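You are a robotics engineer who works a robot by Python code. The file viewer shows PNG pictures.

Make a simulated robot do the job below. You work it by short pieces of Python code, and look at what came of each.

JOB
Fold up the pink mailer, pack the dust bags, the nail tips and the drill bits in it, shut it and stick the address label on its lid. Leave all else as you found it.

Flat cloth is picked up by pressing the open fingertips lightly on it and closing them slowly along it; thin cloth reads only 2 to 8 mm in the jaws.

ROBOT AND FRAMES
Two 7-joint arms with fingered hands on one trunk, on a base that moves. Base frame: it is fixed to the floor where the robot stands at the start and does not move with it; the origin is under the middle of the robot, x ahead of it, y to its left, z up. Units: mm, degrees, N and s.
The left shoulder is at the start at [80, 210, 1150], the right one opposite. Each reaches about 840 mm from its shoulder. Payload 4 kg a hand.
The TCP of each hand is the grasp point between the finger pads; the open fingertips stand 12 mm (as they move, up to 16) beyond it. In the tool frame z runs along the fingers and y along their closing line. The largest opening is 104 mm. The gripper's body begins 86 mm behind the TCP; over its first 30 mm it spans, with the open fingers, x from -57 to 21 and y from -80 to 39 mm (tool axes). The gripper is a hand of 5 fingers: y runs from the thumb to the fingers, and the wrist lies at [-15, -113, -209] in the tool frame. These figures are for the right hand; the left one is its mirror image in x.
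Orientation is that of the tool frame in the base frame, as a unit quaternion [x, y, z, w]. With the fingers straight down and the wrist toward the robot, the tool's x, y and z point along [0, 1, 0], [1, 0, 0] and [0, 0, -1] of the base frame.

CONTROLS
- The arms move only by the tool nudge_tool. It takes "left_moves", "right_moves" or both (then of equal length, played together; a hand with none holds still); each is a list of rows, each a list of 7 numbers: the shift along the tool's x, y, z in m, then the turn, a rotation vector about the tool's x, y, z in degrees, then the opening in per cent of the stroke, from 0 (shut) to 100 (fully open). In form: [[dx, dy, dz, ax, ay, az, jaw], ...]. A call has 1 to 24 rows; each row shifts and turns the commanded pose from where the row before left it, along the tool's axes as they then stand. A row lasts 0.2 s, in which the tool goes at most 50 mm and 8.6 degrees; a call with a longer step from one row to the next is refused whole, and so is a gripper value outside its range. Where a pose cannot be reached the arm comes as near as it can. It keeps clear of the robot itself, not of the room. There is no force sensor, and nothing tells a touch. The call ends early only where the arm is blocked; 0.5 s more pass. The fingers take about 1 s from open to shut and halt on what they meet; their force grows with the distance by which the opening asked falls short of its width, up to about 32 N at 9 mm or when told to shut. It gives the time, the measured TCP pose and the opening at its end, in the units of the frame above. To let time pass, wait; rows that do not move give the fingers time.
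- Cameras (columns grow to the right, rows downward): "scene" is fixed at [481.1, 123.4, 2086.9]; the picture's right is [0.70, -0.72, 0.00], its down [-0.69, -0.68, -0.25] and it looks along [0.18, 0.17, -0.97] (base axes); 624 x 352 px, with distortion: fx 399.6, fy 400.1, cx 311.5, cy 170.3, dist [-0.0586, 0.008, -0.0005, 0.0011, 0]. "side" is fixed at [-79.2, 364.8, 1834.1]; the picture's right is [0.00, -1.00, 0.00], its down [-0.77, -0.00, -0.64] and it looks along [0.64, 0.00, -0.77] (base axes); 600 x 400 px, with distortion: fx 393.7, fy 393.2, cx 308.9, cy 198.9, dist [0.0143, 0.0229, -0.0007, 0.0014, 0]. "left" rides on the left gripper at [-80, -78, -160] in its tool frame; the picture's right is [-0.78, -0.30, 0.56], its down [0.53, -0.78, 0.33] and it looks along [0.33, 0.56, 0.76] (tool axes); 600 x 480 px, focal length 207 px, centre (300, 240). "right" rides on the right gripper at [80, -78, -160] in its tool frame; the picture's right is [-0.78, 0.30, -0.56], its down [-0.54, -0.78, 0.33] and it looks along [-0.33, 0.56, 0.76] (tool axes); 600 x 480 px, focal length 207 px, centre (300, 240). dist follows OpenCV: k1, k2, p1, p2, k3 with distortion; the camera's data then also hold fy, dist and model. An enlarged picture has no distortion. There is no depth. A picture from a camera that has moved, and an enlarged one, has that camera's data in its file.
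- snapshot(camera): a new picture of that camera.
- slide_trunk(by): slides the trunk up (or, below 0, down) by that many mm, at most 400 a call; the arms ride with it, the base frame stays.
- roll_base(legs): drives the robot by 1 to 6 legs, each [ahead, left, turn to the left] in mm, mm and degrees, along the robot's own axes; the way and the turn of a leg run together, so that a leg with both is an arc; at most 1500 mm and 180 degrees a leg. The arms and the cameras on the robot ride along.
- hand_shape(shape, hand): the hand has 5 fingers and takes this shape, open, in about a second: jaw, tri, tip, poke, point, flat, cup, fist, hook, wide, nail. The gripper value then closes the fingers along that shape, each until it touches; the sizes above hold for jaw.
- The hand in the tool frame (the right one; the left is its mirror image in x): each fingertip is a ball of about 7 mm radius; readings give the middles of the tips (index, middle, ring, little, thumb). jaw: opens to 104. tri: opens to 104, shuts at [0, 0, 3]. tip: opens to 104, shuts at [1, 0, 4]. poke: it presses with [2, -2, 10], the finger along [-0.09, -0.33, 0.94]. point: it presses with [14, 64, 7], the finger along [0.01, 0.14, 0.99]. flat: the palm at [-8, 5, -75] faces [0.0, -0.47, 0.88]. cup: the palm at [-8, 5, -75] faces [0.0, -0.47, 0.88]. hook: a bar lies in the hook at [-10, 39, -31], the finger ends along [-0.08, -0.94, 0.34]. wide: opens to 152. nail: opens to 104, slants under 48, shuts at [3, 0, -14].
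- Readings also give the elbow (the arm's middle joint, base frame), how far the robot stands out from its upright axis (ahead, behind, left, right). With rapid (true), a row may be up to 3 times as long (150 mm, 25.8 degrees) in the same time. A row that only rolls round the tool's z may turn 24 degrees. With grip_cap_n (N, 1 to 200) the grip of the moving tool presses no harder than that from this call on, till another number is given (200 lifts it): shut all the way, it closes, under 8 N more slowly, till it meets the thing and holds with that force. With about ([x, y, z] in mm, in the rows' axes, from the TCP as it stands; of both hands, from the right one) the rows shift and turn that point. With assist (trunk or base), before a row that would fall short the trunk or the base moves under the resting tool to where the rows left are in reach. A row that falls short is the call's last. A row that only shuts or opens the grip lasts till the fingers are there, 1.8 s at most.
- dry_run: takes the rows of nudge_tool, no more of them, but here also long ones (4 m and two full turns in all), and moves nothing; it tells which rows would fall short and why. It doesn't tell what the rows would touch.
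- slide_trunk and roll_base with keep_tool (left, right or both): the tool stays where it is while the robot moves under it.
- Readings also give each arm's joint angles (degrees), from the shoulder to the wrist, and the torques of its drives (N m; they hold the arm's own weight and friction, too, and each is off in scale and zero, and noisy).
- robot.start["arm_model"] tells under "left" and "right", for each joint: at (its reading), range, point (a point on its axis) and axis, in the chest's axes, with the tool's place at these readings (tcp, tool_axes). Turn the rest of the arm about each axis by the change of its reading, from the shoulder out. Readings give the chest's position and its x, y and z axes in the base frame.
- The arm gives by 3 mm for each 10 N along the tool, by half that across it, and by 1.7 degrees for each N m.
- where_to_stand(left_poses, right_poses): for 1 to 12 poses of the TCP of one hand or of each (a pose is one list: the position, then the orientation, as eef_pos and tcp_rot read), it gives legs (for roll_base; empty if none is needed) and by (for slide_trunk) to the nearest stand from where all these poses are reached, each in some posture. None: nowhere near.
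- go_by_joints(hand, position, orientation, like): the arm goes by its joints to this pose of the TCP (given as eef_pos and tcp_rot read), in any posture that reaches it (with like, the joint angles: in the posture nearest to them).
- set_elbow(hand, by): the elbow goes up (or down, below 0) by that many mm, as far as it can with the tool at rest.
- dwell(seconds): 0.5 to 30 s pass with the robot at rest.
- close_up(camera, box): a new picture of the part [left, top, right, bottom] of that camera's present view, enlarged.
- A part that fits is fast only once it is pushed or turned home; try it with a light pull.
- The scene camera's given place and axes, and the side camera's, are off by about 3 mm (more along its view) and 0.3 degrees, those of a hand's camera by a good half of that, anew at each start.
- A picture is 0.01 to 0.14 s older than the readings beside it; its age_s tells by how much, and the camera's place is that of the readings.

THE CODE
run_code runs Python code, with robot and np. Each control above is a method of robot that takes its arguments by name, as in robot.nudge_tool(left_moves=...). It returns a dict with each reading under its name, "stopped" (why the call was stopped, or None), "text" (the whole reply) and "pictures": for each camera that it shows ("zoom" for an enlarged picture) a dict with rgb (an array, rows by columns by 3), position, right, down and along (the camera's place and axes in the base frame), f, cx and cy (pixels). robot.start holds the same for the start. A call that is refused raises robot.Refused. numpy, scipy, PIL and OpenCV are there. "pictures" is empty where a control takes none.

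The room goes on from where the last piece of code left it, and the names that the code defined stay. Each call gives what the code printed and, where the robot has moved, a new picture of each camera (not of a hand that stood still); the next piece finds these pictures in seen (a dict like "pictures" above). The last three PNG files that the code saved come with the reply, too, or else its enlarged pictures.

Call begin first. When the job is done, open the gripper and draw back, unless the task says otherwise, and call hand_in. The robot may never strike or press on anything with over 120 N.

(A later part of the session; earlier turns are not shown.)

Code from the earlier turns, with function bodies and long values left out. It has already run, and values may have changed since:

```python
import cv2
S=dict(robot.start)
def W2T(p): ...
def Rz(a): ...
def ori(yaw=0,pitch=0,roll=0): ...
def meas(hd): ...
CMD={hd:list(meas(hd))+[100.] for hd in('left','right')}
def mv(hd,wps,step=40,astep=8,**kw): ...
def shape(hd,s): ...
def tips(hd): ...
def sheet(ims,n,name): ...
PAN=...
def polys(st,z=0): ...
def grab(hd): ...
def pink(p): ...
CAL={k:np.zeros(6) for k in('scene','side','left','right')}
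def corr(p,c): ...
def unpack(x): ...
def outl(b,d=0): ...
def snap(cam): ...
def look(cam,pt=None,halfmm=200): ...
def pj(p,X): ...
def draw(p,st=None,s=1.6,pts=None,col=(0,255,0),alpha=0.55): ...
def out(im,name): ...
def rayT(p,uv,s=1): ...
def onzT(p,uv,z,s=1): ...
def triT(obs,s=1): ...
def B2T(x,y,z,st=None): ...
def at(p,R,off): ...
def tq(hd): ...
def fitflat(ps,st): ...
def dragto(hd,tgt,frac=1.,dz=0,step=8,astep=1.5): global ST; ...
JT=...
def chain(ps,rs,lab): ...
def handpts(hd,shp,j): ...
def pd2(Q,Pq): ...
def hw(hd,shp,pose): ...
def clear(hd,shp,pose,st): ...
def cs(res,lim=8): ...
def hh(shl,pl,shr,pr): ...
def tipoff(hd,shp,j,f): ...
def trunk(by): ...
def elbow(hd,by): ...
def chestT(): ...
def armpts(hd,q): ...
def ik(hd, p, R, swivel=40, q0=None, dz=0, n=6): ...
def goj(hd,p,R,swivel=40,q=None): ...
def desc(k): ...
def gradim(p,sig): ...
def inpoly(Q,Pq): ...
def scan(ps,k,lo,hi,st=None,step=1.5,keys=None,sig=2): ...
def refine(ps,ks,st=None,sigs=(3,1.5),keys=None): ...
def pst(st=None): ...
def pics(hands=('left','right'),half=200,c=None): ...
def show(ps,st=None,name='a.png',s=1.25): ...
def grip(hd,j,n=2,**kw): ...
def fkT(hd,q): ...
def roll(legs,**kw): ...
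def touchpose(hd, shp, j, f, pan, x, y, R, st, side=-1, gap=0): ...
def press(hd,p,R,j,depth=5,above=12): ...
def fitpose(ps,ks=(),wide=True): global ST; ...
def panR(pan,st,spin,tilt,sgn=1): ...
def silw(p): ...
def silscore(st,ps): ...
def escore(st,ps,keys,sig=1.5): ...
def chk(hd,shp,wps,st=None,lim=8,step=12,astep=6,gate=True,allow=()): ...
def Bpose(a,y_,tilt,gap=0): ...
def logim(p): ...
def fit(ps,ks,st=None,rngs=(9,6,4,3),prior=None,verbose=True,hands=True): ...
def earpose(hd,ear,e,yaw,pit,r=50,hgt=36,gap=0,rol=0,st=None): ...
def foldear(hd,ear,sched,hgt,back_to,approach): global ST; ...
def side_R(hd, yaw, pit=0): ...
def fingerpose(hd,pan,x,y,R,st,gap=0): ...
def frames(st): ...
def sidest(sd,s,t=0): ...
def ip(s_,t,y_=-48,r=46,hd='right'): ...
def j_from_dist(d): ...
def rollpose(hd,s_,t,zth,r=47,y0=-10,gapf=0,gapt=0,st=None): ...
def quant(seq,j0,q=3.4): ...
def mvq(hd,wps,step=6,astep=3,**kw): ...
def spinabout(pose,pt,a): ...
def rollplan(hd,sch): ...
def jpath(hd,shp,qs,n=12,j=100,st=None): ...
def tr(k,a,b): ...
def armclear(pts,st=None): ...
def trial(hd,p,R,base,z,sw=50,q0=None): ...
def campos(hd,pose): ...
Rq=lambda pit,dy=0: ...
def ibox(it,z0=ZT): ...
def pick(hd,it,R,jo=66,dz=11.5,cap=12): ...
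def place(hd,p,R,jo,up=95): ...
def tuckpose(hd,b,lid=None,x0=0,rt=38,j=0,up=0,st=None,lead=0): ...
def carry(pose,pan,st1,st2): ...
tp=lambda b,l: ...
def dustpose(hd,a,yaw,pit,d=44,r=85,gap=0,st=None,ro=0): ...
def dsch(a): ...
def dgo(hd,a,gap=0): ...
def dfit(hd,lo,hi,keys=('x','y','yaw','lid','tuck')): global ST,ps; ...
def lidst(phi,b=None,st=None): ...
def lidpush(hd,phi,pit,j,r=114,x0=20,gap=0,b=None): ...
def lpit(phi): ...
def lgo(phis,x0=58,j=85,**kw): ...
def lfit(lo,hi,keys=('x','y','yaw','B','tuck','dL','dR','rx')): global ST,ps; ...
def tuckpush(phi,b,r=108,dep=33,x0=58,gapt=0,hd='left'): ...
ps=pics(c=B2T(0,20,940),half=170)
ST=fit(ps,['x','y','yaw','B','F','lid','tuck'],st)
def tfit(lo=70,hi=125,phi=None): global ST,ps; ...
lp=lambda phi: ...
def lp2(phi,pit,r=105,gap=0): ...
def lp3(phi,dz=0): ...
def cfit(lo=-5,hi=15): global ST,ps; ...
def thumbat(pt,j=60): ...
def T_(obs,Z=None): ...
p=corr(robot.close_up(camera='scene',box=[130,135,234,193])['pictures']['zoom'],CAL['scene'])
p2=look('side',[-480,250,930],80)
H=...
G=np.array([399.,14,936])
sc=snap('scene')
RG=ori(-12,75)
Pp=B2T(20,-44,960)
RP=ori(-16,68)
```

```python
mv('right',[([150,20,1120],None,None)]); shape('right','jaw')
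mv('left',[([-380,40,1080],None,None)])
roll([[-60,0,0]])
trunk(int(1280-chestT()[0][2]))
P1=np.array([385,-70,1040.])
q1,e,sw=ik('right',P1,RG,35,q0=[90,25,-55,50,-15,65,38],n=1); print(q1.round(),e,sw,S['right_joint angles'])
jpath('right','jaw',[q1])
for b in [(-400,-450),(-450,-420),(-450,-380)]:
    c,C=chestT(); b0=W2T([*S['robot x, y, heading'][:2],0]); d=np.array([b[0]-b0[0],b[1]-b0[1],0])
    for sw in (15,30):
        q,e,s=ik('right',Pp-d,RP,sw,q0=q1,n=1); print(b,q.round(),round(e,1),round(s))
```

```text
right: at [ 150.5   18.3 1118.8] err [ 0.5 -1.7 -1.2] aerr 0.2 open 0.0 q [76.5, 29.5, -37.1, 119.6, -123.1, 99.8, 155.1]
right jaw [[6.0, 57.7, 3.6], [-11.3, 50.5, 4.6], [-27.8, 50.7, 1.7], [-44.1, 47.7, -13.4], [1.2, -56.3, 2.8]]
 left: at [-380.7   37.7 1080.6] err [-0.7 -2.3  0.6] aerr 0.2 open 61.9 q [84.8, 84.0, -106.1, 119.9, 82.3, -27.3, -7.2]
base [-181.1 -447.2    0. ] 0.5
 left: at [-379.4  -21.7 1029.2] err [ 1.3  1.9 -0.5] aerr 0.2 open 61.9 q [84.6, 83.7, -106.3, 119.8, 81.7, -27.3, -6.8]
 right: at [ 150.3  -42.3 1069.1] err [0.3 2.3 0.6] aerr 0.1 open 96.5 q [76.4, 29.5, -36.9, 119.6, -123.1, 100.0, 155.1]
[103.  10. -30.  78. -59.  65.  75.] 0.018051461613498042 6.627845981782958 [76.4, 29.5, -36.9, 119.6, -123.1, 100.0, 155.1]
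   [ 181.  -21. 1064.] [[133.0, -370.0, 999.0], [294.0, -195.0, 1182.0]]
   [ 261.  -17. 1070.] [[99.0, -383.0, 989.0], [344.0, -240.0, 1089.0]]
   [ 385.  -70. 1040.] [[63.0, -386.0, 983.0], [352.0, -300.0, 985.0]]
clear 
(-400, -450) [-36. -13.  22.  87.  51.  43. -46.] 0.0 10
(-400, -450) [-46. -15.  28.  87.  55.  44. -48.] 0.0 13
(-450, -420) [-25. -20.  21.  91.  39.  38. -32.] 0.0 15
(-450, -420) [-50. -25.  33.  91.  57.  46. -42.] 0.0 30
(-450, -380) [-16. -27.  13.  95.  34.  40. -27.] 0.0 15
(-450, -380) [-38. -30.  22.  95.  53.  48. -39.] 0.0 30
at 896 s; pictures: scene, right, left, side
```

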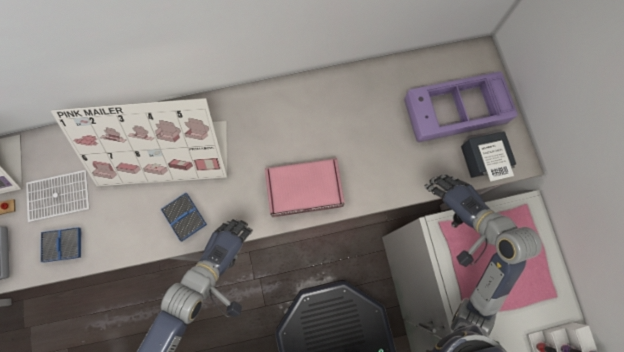

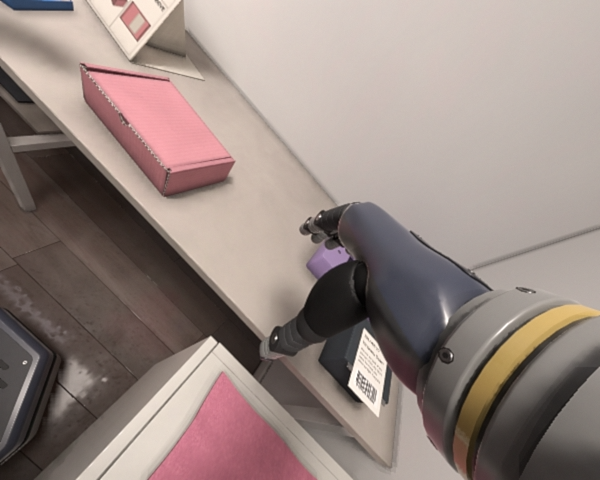

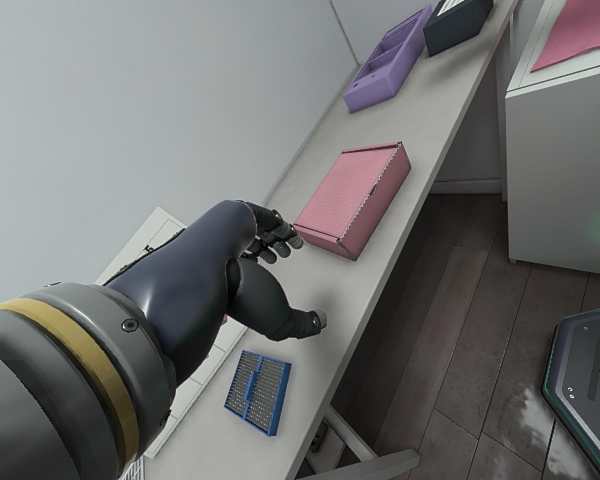

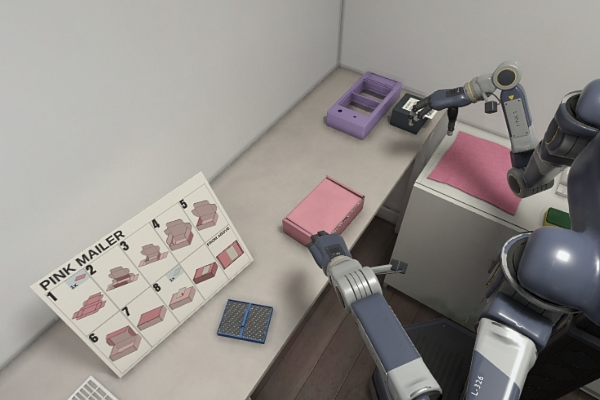

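```python
for P in (P1,[385,-50,950],G,G+[0,0,60]):
    q,e,sw=ik('right',P,RG,45,q0=[-60,-30,90,60,-10,60,38],n=1); print(q.round(),round(e,1),round(sw),armpts('right',q)[1].round())
q1,e,sw=ik('right',P1,RG,45,q0=[-60,-30,90,60,-10,60,38],n=1)
jpath('right','jaw',[q1],n=24)
q0=np.array(S['right_joint angles'])
for t in np.linspace(0,1,9):
    q=q0+(q1-q0)*t; pts=armpts('right',q); print(round(t,2),fkT('right',q)[0].round(),pts[1:].round().tolist(),cs(armclear(pts),80))
```

```text
[-44. -32.  89.  78. -17.  51.  53.] 0.0 45 [ 127. -495. 1026.]
[-59. -28.  96.  56. -12.  63.  41.] 0.0 45 [ 139. -455. 1015.]
[-84. -31. 110.  43.  -4.  63.  35.] 0.0 45 [ 175. -402. 1020.]
[-73. -32. 102.  59.  -5.  52.  39.] 0.0 45 [ 174. -432. 1025.]
   [  39.   11. 1115.] [[45.0, -345.0, 982.0], [219.0, -146.0, 1125.0]]
   [ 128.  -12. 1047.] [[21.0, -442.0, 990.0], [223.0, -219.0, 977.0]]
   [ 385.  -70. 1040.] [[127.0, -495.0, 1026.0], [351.0, -300.0, 985.0]]
clear 
0.0 [ 151.  -44. 1069.] [[163.0, -347.0, 1012.0], [217.0, -179.0, 1255.0]] 
0.12 [  89.   -9. 1092.] [[116.0, -329.0, 996.0], [224.0, -159.0, 1220.0]] 
0.25 [  49.    7. 1111.] [[70.0, -332.0, 986.0], [223.0, -147.0, 1167.0]] 
0.38 [  39.   11. 1114.] [[34.0, -354.0, 981.0], [216.0, -148.0, 1104.0]] 
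0.5 [  59.    7. 1095.] [[15.0, -389.0, 982.0], [211.0, -168.0, 1041.0]] 
0.62 [ 106.   -5. 1060.] [[16.0, -429.0, 987.0], [217.0, -205.0, 990.0]] 
0.75 [ 180.  -27. 1024.] [[37.0, -465.0, 997.0], [243.0, -248.0, 960.0]] 
0.88 [ 277.  -52. 1011.] [[76.0, -489.0, 1010.0], [290.0, -284.0, 958.0]] 
1.0 [ 385.  -70. 1040.] [[127.0, -495.0, 1026.0], [351.0, -300.0, 985.0]]
at 896 s; pictures: none, as the robot has not moved
```

```python
RG=ori(-12,75)@Rz(-4)
goj('right',P1,RG,q=q1)
Gt=np.array([399.,16,936.]) # middle between the tips at the pinch
GP=Gt-RG@[-1,0,3.5]
wp=[(GP+[-8,-50,6],RG,32)]
chk('right','jaw',wp); mv('right',wp,step=30); print(tips('right').round(1), W2T(S['right_elbow']).round())
ps=[look('scene',[400,20,940],110),look('side',[400,20,940],110),look('left',[400,10,940],110),look('right',[400,10,940],90)]; show(ps)
```

```text
Traceback (most recent call last):
  File "code170", line 2, in <module>
    goj('right',P1,RG,q=q1)
    ~~~^^^^^^^^^^^^^^^^^^^^
  File "code28", line 24, in goj
    upd(robot.go_by_joints(hand=hd,position=[float(v) for v in T2W(p)],orientation=[float(v) for v in Rot.from_matrix(RT@R).as_quat()],like=[float(v) for v in q]))
        ~~~~~~~~~~~~~~~~~~^^^^^^^^^^^^^^^^^^^^^^^^^^^^^^^^^^^^^^^^^^^^^^^^^^^^^^^^^^^^^^^^^^^^^^^^^^^^^^^^^^^^^^^^^^^^^^^^^^^^^^^^^^^^^^^^^^^^^^^^^^^^^^^^^^^^^^^^
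Refused: it found no way there; nothing moved
at 899 s; pictures: scene, side
```

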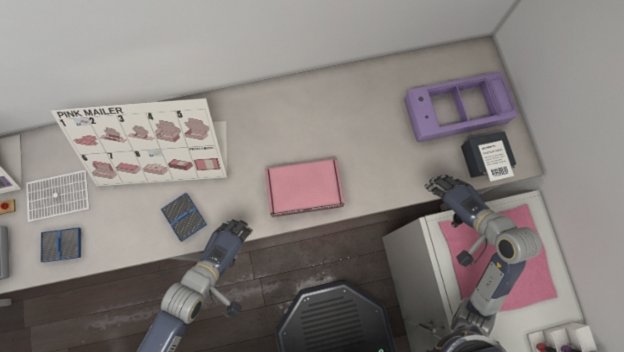

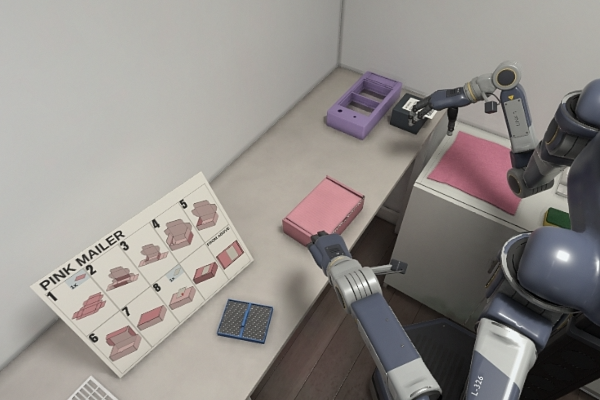

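```python
def ikb(hd,p,R,b,z,sw,q0):
    c,C=chestT(); b0=W2T([*S['robot x, y, heading'][:2],0]); d=np.array([b[0]-b0[0],b[1]-b0[1],z-c[2]])
    q,e,s=ik(hd,np.array(p)-d,R,sw,q0=q0,n=1); pts=armpts(hd,q)+d
    print(hd,b,z,q.round(),round(e,1),round(s),pts[1].round(),cs(armclear(pts),40)); return q
for P in (P1,[385,-50,950],G,G+[0,0,60]):
    ikb('right',P,RG,(-181,-447),1280,35,[90,25,-55,50,-15,65,38])
Pl=B2T(20,30,926)
for b in [(-300,-500),(-380,-500),(-450,-500),(-380,-450)]:
    for sw in (15,40): ikb('right',Pp,RP,b,1280,sw,[50,20,-50,85,0,45,0])
    ikb('left',Pl,ori(-70,10),b,1280,60,S['left_joint angles'])
```

```text
right (-181, -447) 1280 [103.  12. -30.  76. -59.  68.  72.] 0.0 8 [  71. -388.  983.] 
right (-181, -447) 1280 [103.  17. -41.  55. -44.  71.  52.] 0.0 17 [  98. -397.  988.] 
right (-181, -447) 1280 [ 92.  28. -56.  41. -18.  66.  37.] 0.0 35 [ 163. -389. 1011.] cab:30(arm)
right (-181, -447) 1280 [103.  28. -64.  58. -20.  55.  44.] 0.0 35 [ 158. -415. 1012.] 
right (-300, -500) 1280 [ 45.  10. -82.  75.  72.  58. -63.] 0.0 15 [ -42. -401.  984.] 
right (-300, -500) 1280 [  43.   25. -101.   75.   93.   73.  -65.] 0.0 40 [  13. -340. 1009.] 
left (-300, -500) 1280 [-17.  71. -61.  10. 103. -48. -67.] 0.0 60 [-445. -150. 1175.] 
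right (-380, -500) 1280 [-75.  -5.  60.  79.  53.  42. -49.] 0.0 7 [-137. -447.  982.] 
right (-380, -500) 1280 [-91.  -9.  70.  79.  61.  45. -53.] 0.2 14 [-113. -439.  985.] 
left (-380, -500) 1280 [-27.  72. -60.   6. 101. -38. -62.] 20.5 60 [-480. -163. 1178.] 
right (-450, -500) 1280 [-60.  -6.  58.  80.  36.  33. -31.] 0.0 9 [-210. -457.  983.] 
right (-450, -500) 1280 [-82. -14.  69.  80.  55.  39. -42.] 0.2 22 [-161. -451.  991.] 
left (-450, -500) 1280 [-33.  72. -60.   6.  97. -29. -56.] 46.8 59 [-522. -178. 1176.] 
right (-380, -450) 1280 [-49. -14.  27.  87.  58.  47. -52.] 0.0 12 [-109. -436.  992.] 
right (-380, -450) 1280 [-70. -18.  41.  87.  68.  53. -56.] 0.1 22 [ -75. -418.  998.] 
left (-380, -450) 1280 [-22.  69. -63.  19.  93. -41. -50.] 0.0 60 [-503. -111. 1163.]
at 899 s; pictures: none, as the robot has not moved
```

```python
RG=ori(-12,75)@Rz(-4)
Gt=np.array([399.,16,936.]) # middle between the tips at the pinch
GP=Gt-RG@[-1,0,3.5]
wp=[([385,-30,1040],RG,32)]
chk('right','jaw',wp); mv('right',wp,step=25,astep=6); print(W2T(S['right_elbow']).round())
wp=[(GP+[-8,-50,40],RG,32),(GP+[-8,-50,4],RG,32)]
chk('right','jaw',wp); mv('right',wp,step=25); print(tips('right').round(1), W2T(S['right_elbow']).round())
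ps=[look('scene',[400,20,940],110),look('side',[400,20,940],110),look('left',[400,10,940],110),look('right',[400,10,940],90)]; show(ps)
```

```text
right path clear: 
 right: at [ 385.7  -27.8 1039.1] err [ 0.7  2.2 -0.9] aerr 0.2 open 33.9 q [84.9, 13.2, -15.9, 73.8, -60.0, 63.6, 70.0]
[  80. -367.  984.]
right path clear: 
 right: at [389.  -34.3 940.2] err [-0.3  2.8 -0.6] aerr 0.2 open 33.3 q [82.5, 16.7, -13.8, 50.3, -53.2, 74.7, 52.2]
[[384.1 -22.8 961.4]
 [400.1 -26.6 962.8]
 [415.1 -32.9 965.3]
 [428.9 -46.6 970.8]
 [390.2 -38.1 916.1]] [  98. -363.  987.]
at 905 s; pictures: scene, right, side, a.png
```

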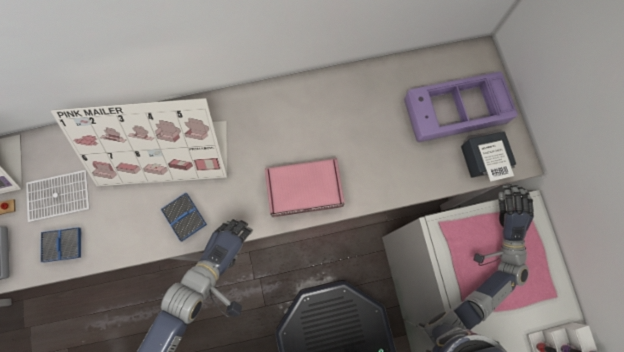

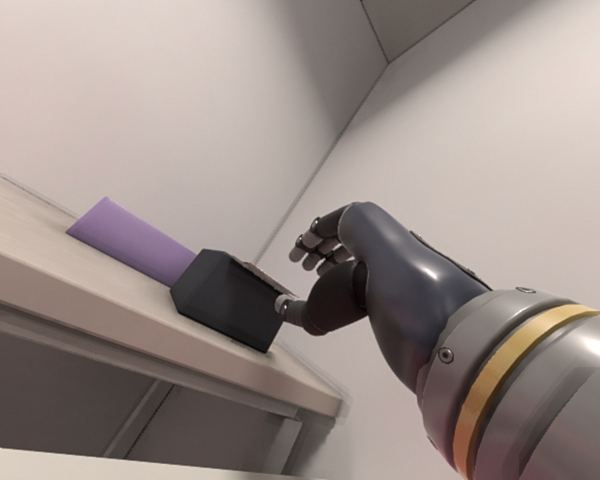

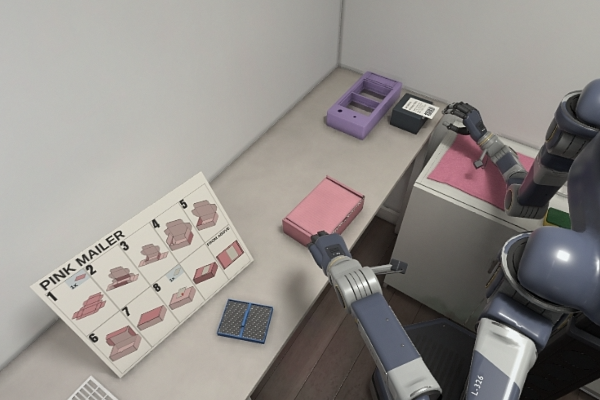

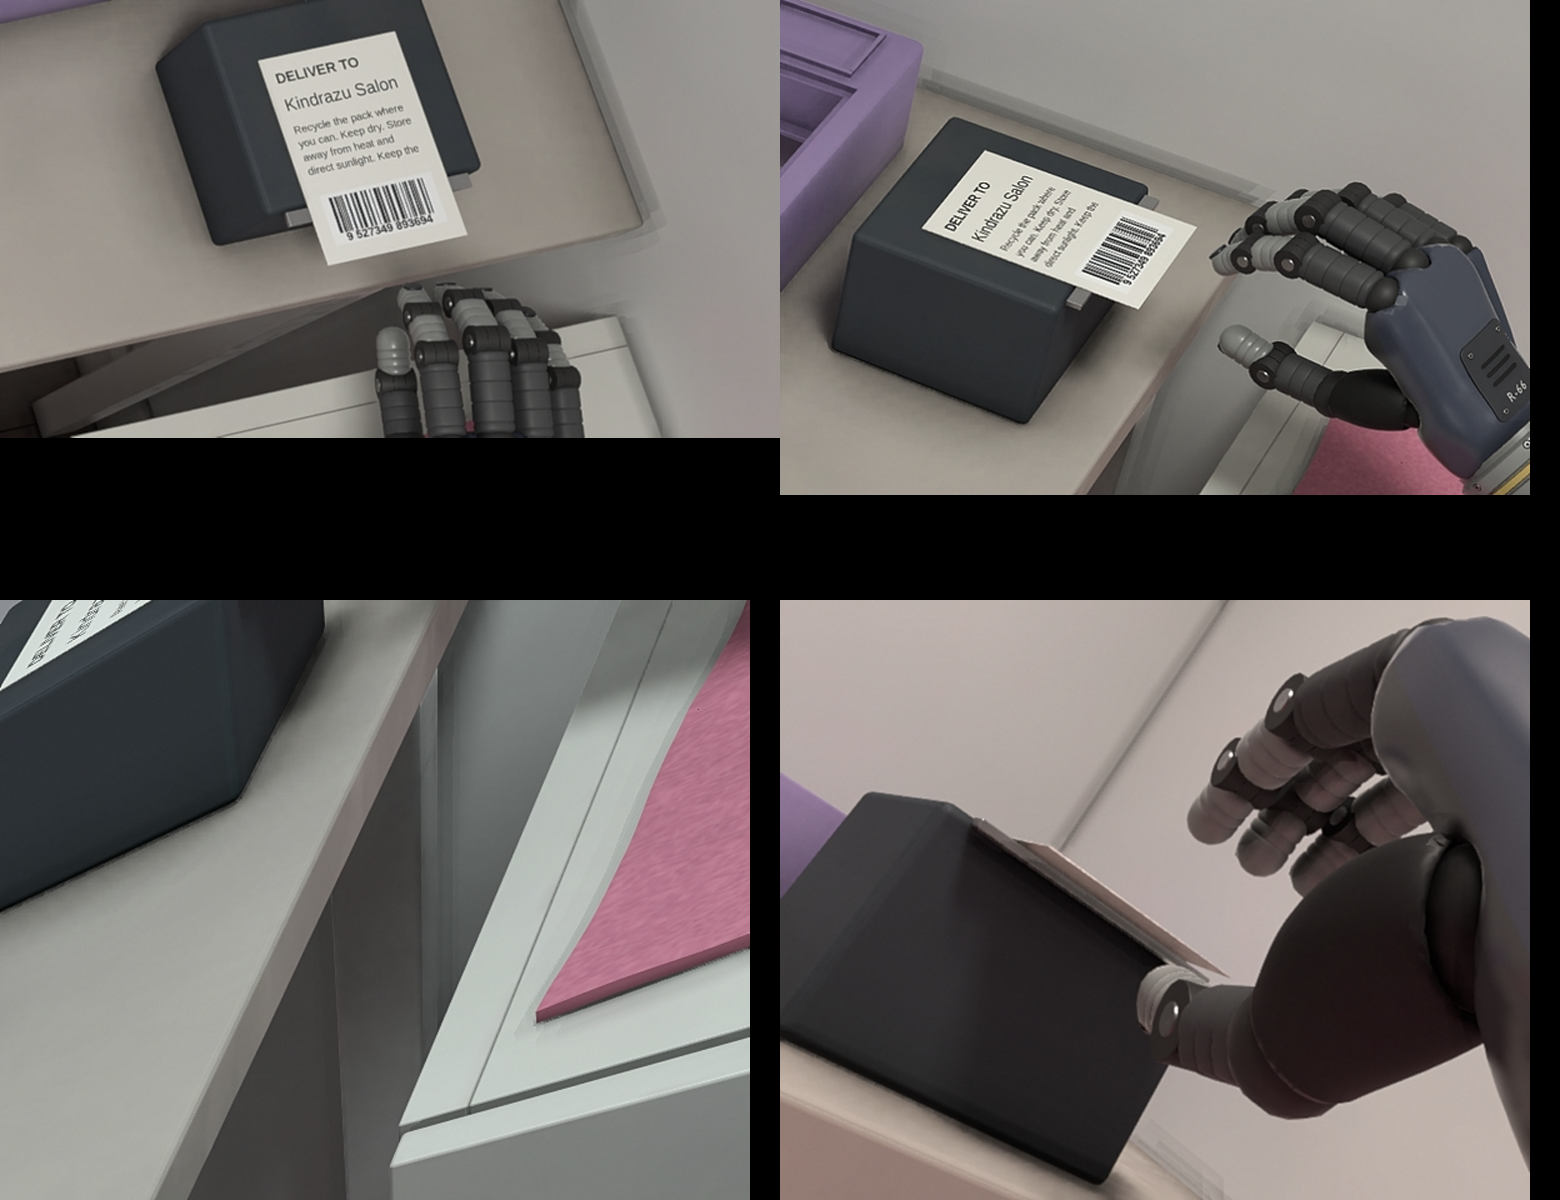

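```python
NL=T_([(0,327,266),(1,1139,307),(3,1045,843)],ps)
NR=T_([(0,467,234),(1,1196,227),(3,1228,975)],ps)
FL=T_([(0,258,61),(1,922,227)],ps); FR=T_([(0,395,32),(1,985,151)],ps)
T_([(0,287,227),(1,1079,309),(3,984,818)],ps)
DISP0=[look('scene',[400,70,920],110),look('side',[400,70,920],110)]
zl=(NL[2]+NR[2])/2; vl=(NL[1]+NR[1])/2; ul=(NL[0]+NR[0])/2
Gt=np.array([ul,vl+12.5,zl+0.5]); GP=Gt-RG@[-1,0,3.5]
err=meas('right')[0]-CMD['right'][0]; print(Gt,err)
mv('right',[(GP-err+[0,-25,0],RG,26),(GP-err,RG,26),(None,None,None,2)],step=10); print(tips('right').round(1))
ps=[look('scene',[400,20,940],80),look('side',[400,20,940],80),look('left',[400,10,940],110),look('right',[400,10,940],60)]; show(ps)
```

```text
[360.8   4.6 935.1] [0.6 1.2 1.7]
[437.    4.9 934.8] [0.8 0.3 1.1]
[361.6 118.  935.8] [0.1 0.1]
[438.5 117.8 934.2] [0.1 0.1]
[348.9  28.8 933. ] [0.1 0.5 0.5]
[398.9  17.3 935.5] [-0.3  2.8 -0.6]
 right: at [397.8  14.7 935.9] err [ 0.2  3.4 -1. ] aerr 0.4 open 25.6 q [74.1, 22.3, -13.7, 42.5, -47.2, 70.5, 46.4]
[[392.   24.7 955. ]
 [408.3  22.7 954.8]
 [424.4  15.5 959.3]
 [437.1   1.5 964.7]
 [398.5  11.6 914.9]]
at 907 s; pictures: scene, right, side, a.png
```

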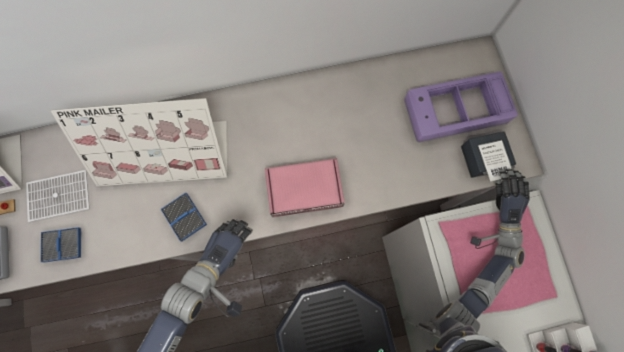

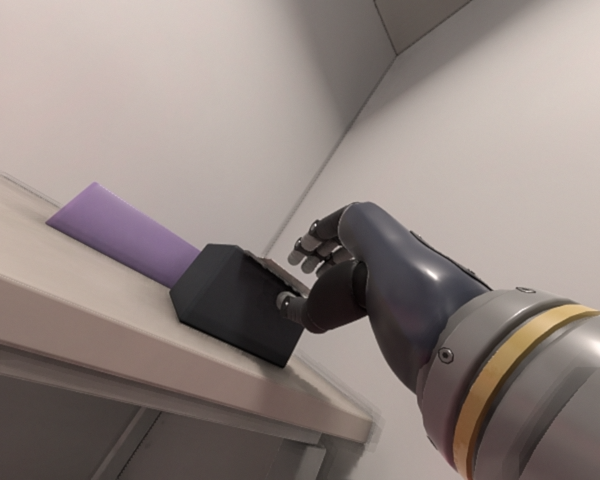

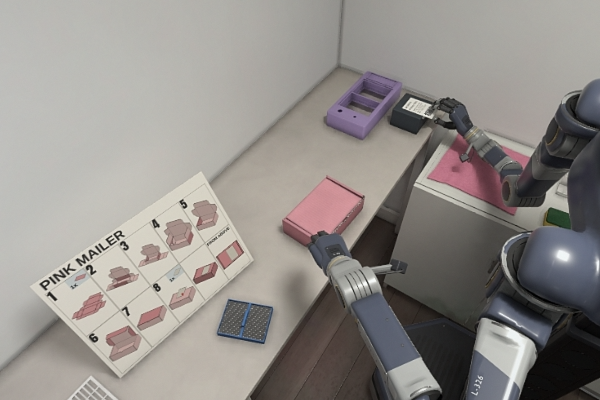

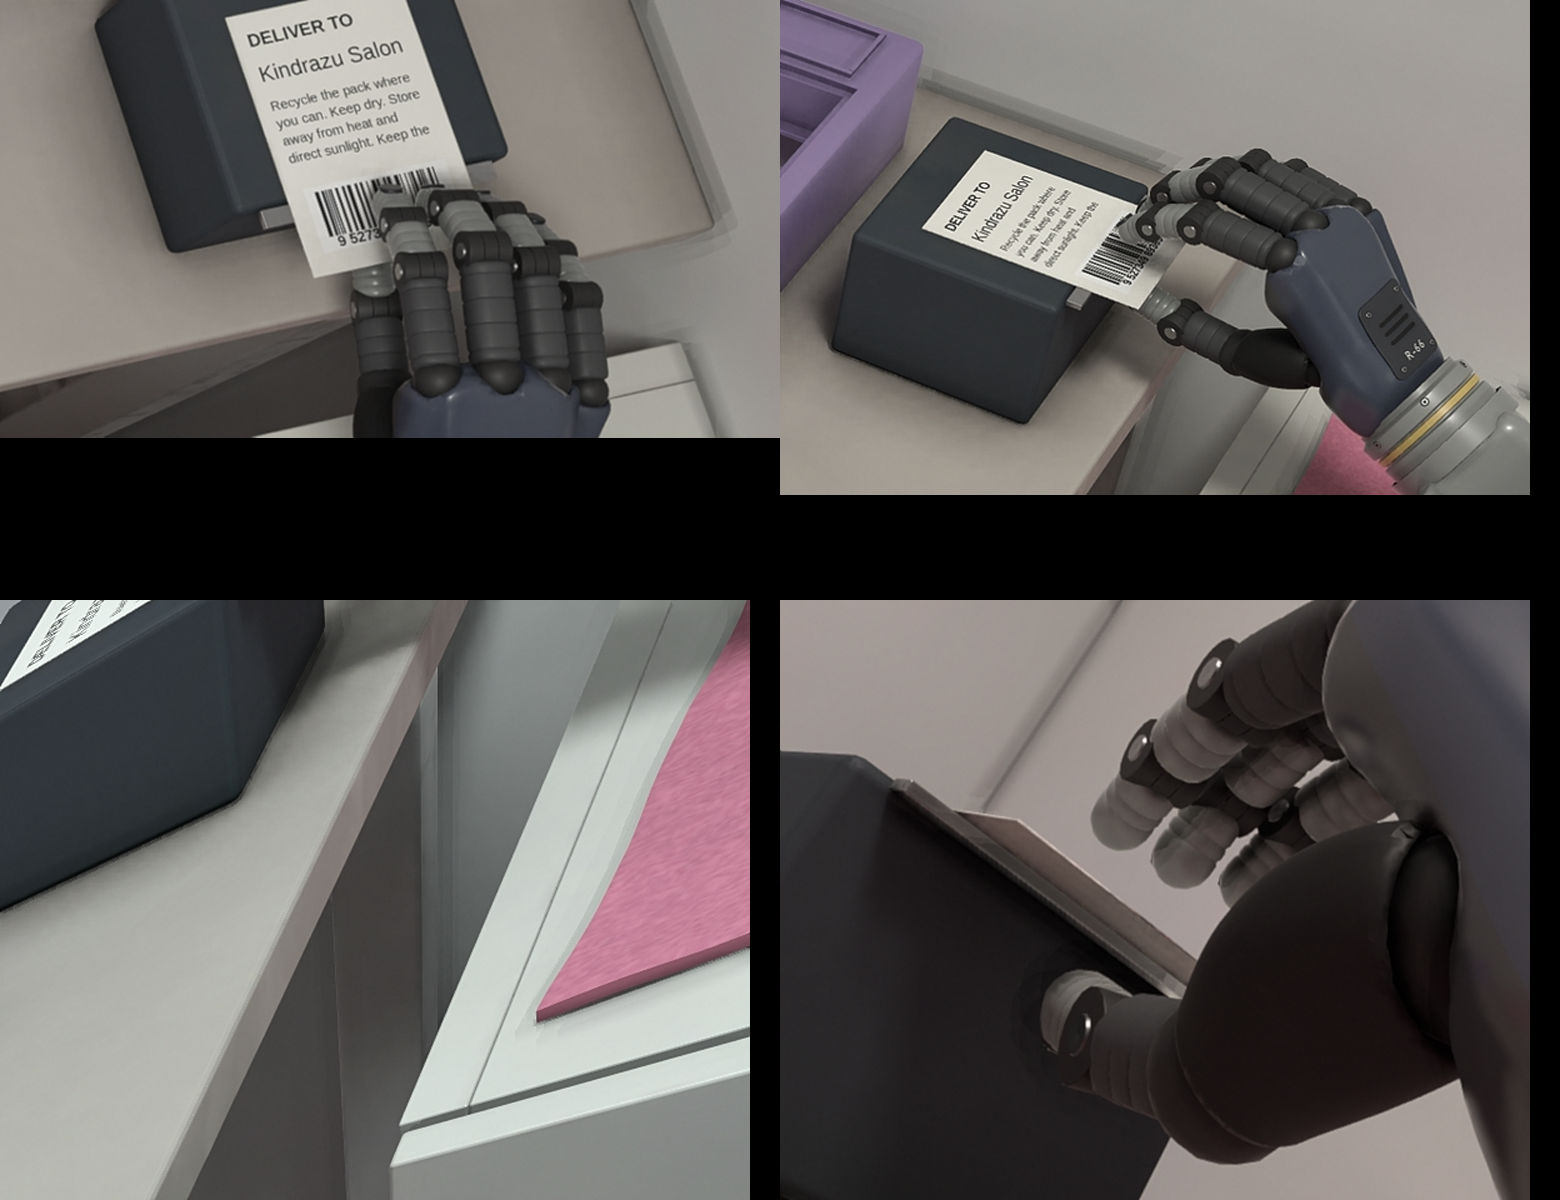

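```python
t0=np.array(tq('right'))
mv('right',[(None,None,12,3),(None,None,0,4),(None,None,0,6)],grip_cap_n=16,check=False)
print(S['right_opening'],S['right_fingertips'],tips('right').round(1),np.array(tq('right'))-t0)
def lp(c,h=80): return [look('scene',c,h),look('side',c,h),look('right',c,h*0.9)]
ps=lp([400,50,940],90); show(ps)
```

```text
right: at [397.5  14.5 936.1] err [-0.   3.2 -0.8] aerr 0.3 open 6.3 q [74.1, 22.3, -13.7, 42.5, -47.1, 70.6, 46.4]
6.3 [[4.8, 7.8, 3.3], [-9.8, 7.5, 1.5], [-28.7, 6.1, -0.9], [-42.6, 7.2, -11.5], [1.6, -3.5, 0.7]] [[393.4  20.7 942.4]
 [407.3  16.1 943.6]
 [425.3   9.9 944.2]
 [436.8  -2.5 949. ]
 [396.2  14.6 932.4]] [ 0.1  0.4  0.1 -0.7 -0.  -0.2 -0.1]
at 911 s; pictures: scene, right, side, a.png
```

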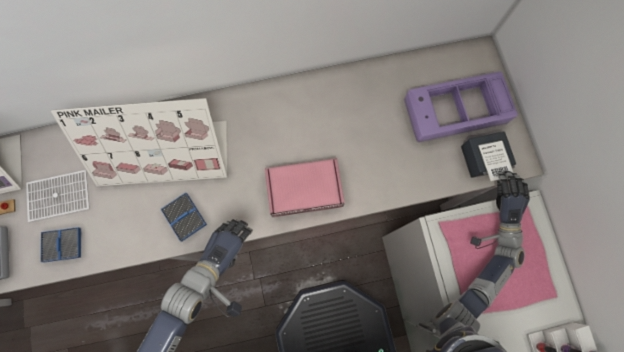

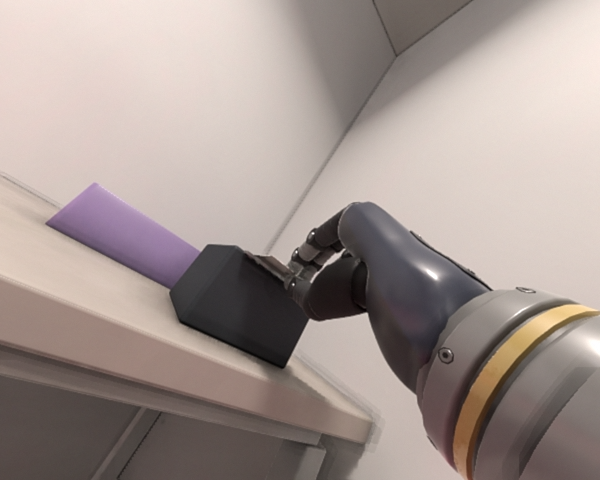

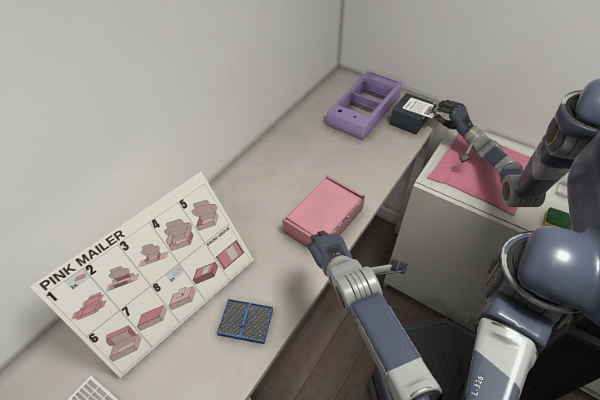

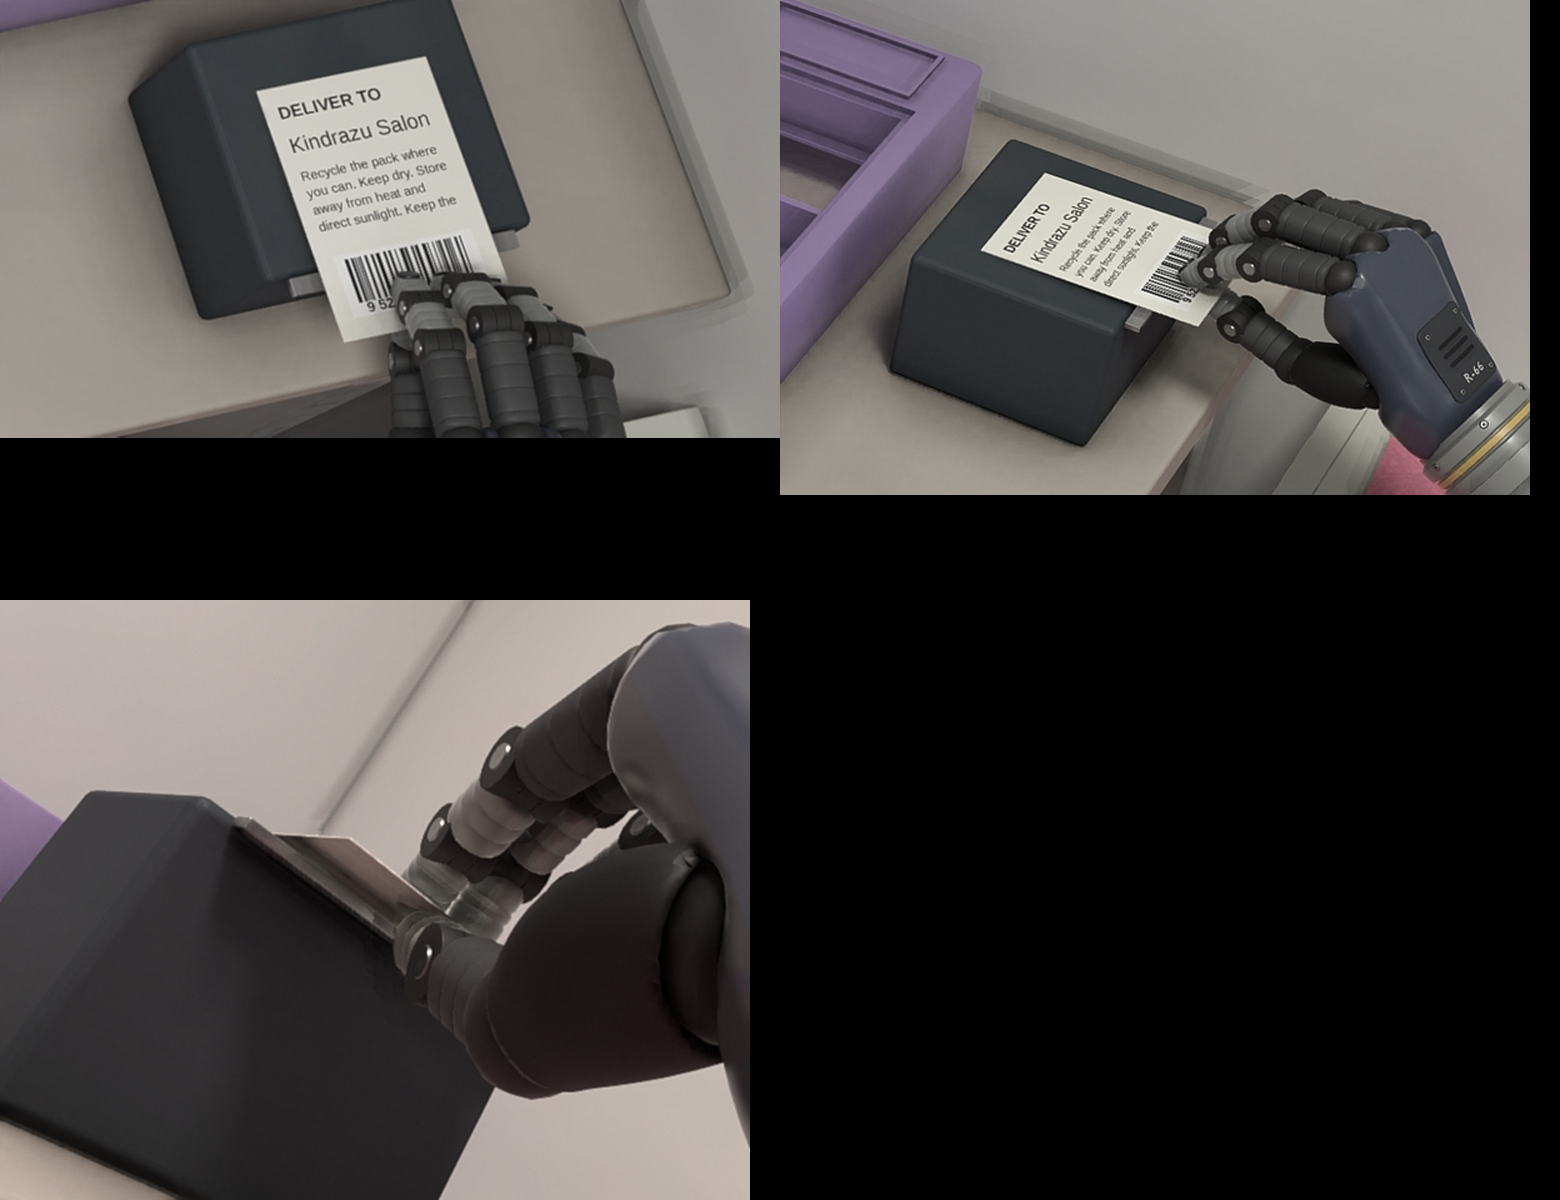

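```python
GP0=CMD['right'][0].copy()
mv('right',[(GP0+[0,0.8,10],None,0,5),(None,None,0,2)],check=False)
print(S['right_opening'],S['right_fingertips'],np.array(tq('right'))-t0)
ps=lp([400,50,940],90); show(ps)
```

```text
right: at [396.5  16.4 947.7] err [-1.1  4.2  0.8] aerr 0.3 open 6.3 q [74.5, 21.5, -14.0, 45.6, -47.9, 69.0, 48.3]
6.3 [[6.1, 7.0, 3.0], [-9.8, 7.5, 1.5], [-28.7, 6.1, -0.9], [-42.6, 7.2, -11.5], [1.0, -4.4, -0.6]] [-0.4 -0.1 -0.  -0.7 -0.  -0.1 -0. ]
at 912 s; pictures: scene, right, side, a.png
```

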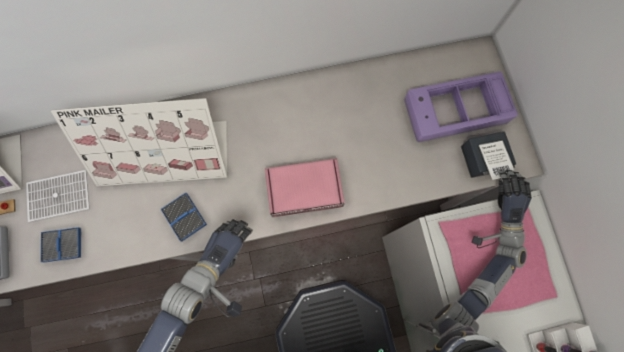

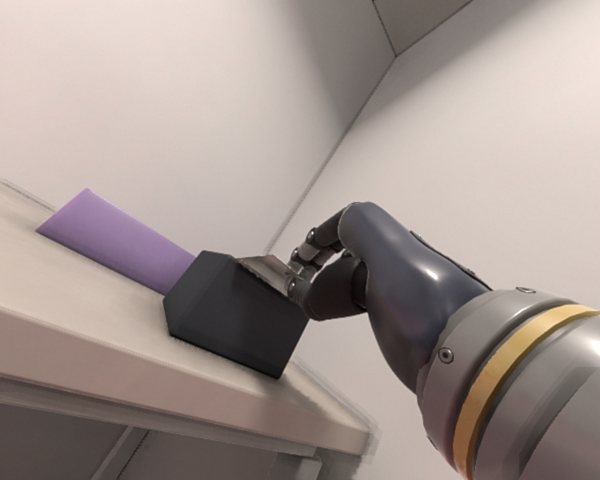

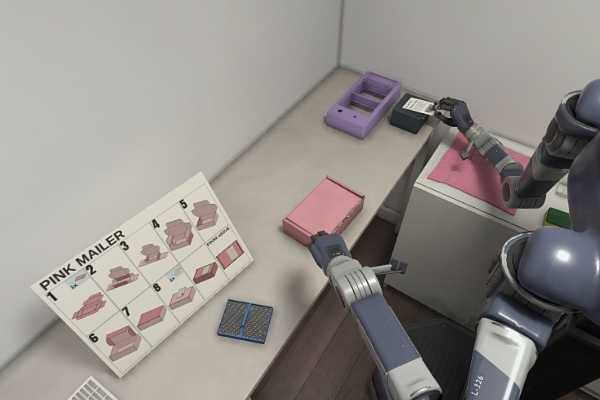

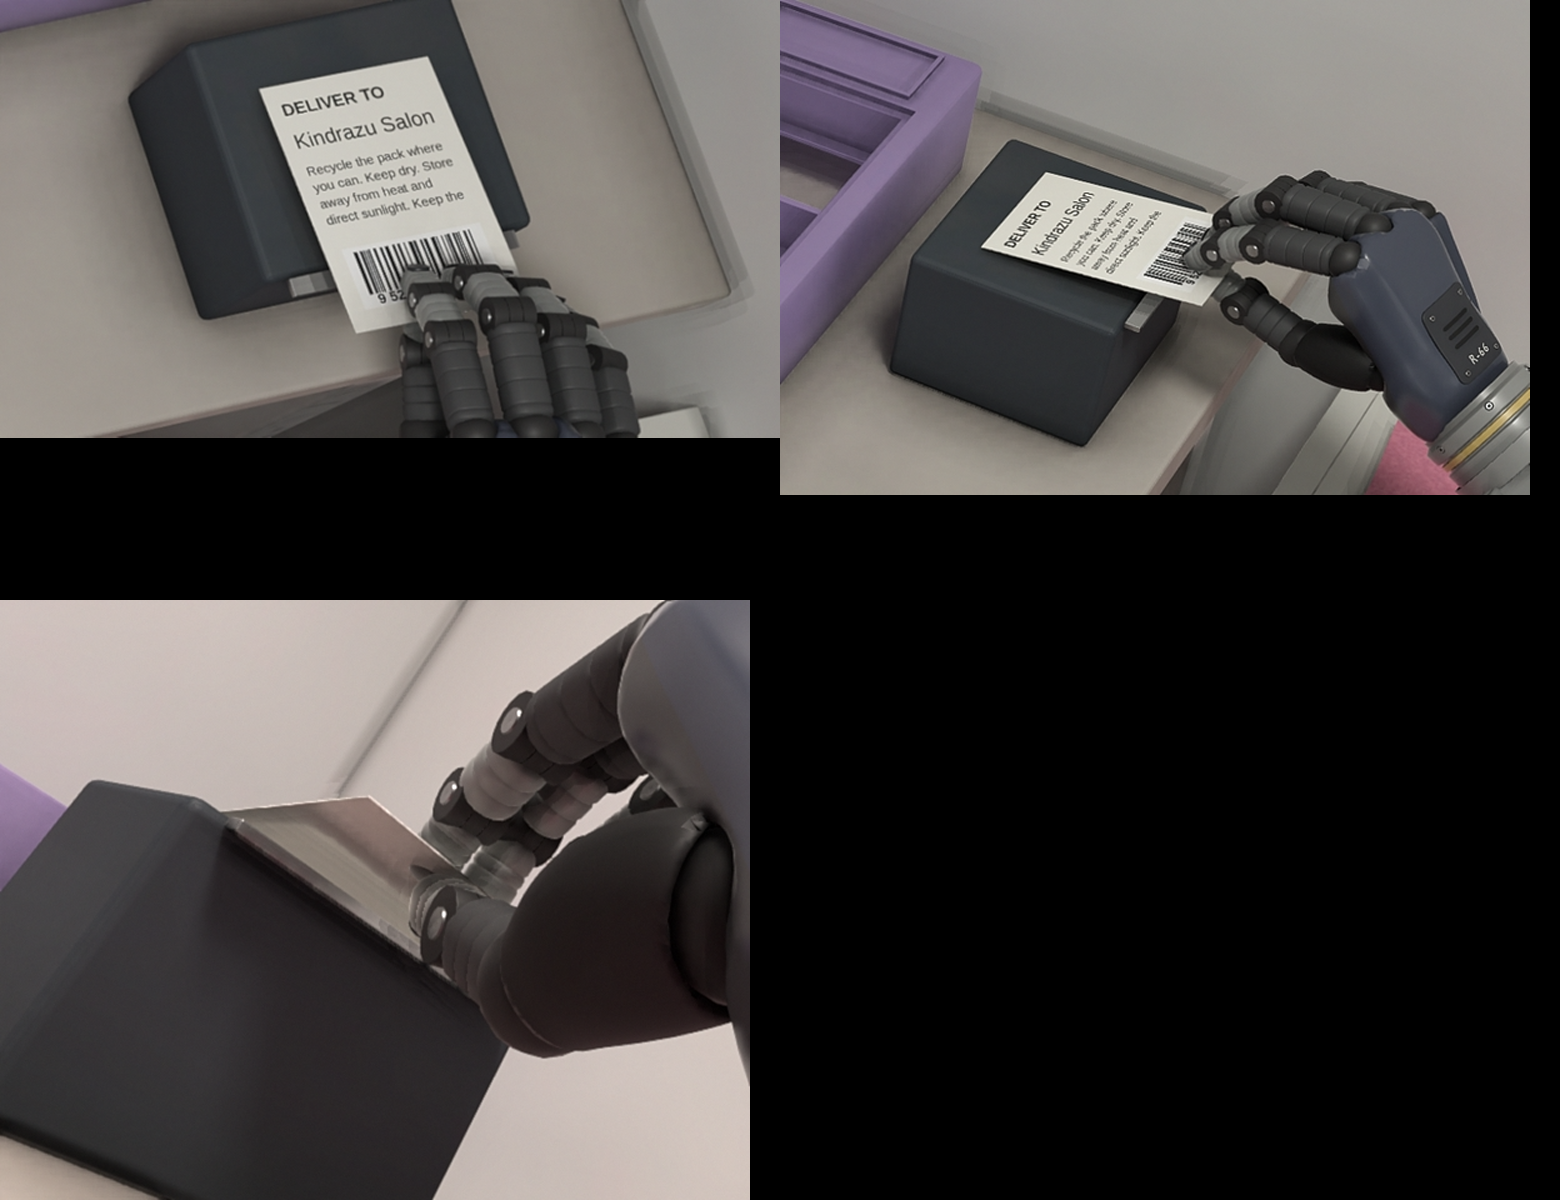

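```python
mv('right',[(GP0+[0,2,25],None,0,5),(GP0+[0,2,45],None,0,6),(None,None,0,2)],check=False)
print(S['right_opening'],S['right_fingertips'],np.array(tq('right'))-t0)
ps=lp([400,50,960],95); show(ps)
```

```text
right: at [396.3  16.8 981.3] err [-1.3  3.5 -0.6] aerr 0.3 open 6.1 q [76.0, 19.6, -14.8, 55.1, -50.8, 64.4, 54.8]
6.1 [[6.4, 8.0, 3.5], [-9.9, 6.7, 2.0], [-28.7, 6.1, -0.9], [-42.6, 7.2, -11.5], [1.3, -3.4, -0.2]] [ 0.1 -0.4  0.1 -0.  -0.  -0.3 -0. ]
at 915 s; pictures: scene, right, side, a.png
```

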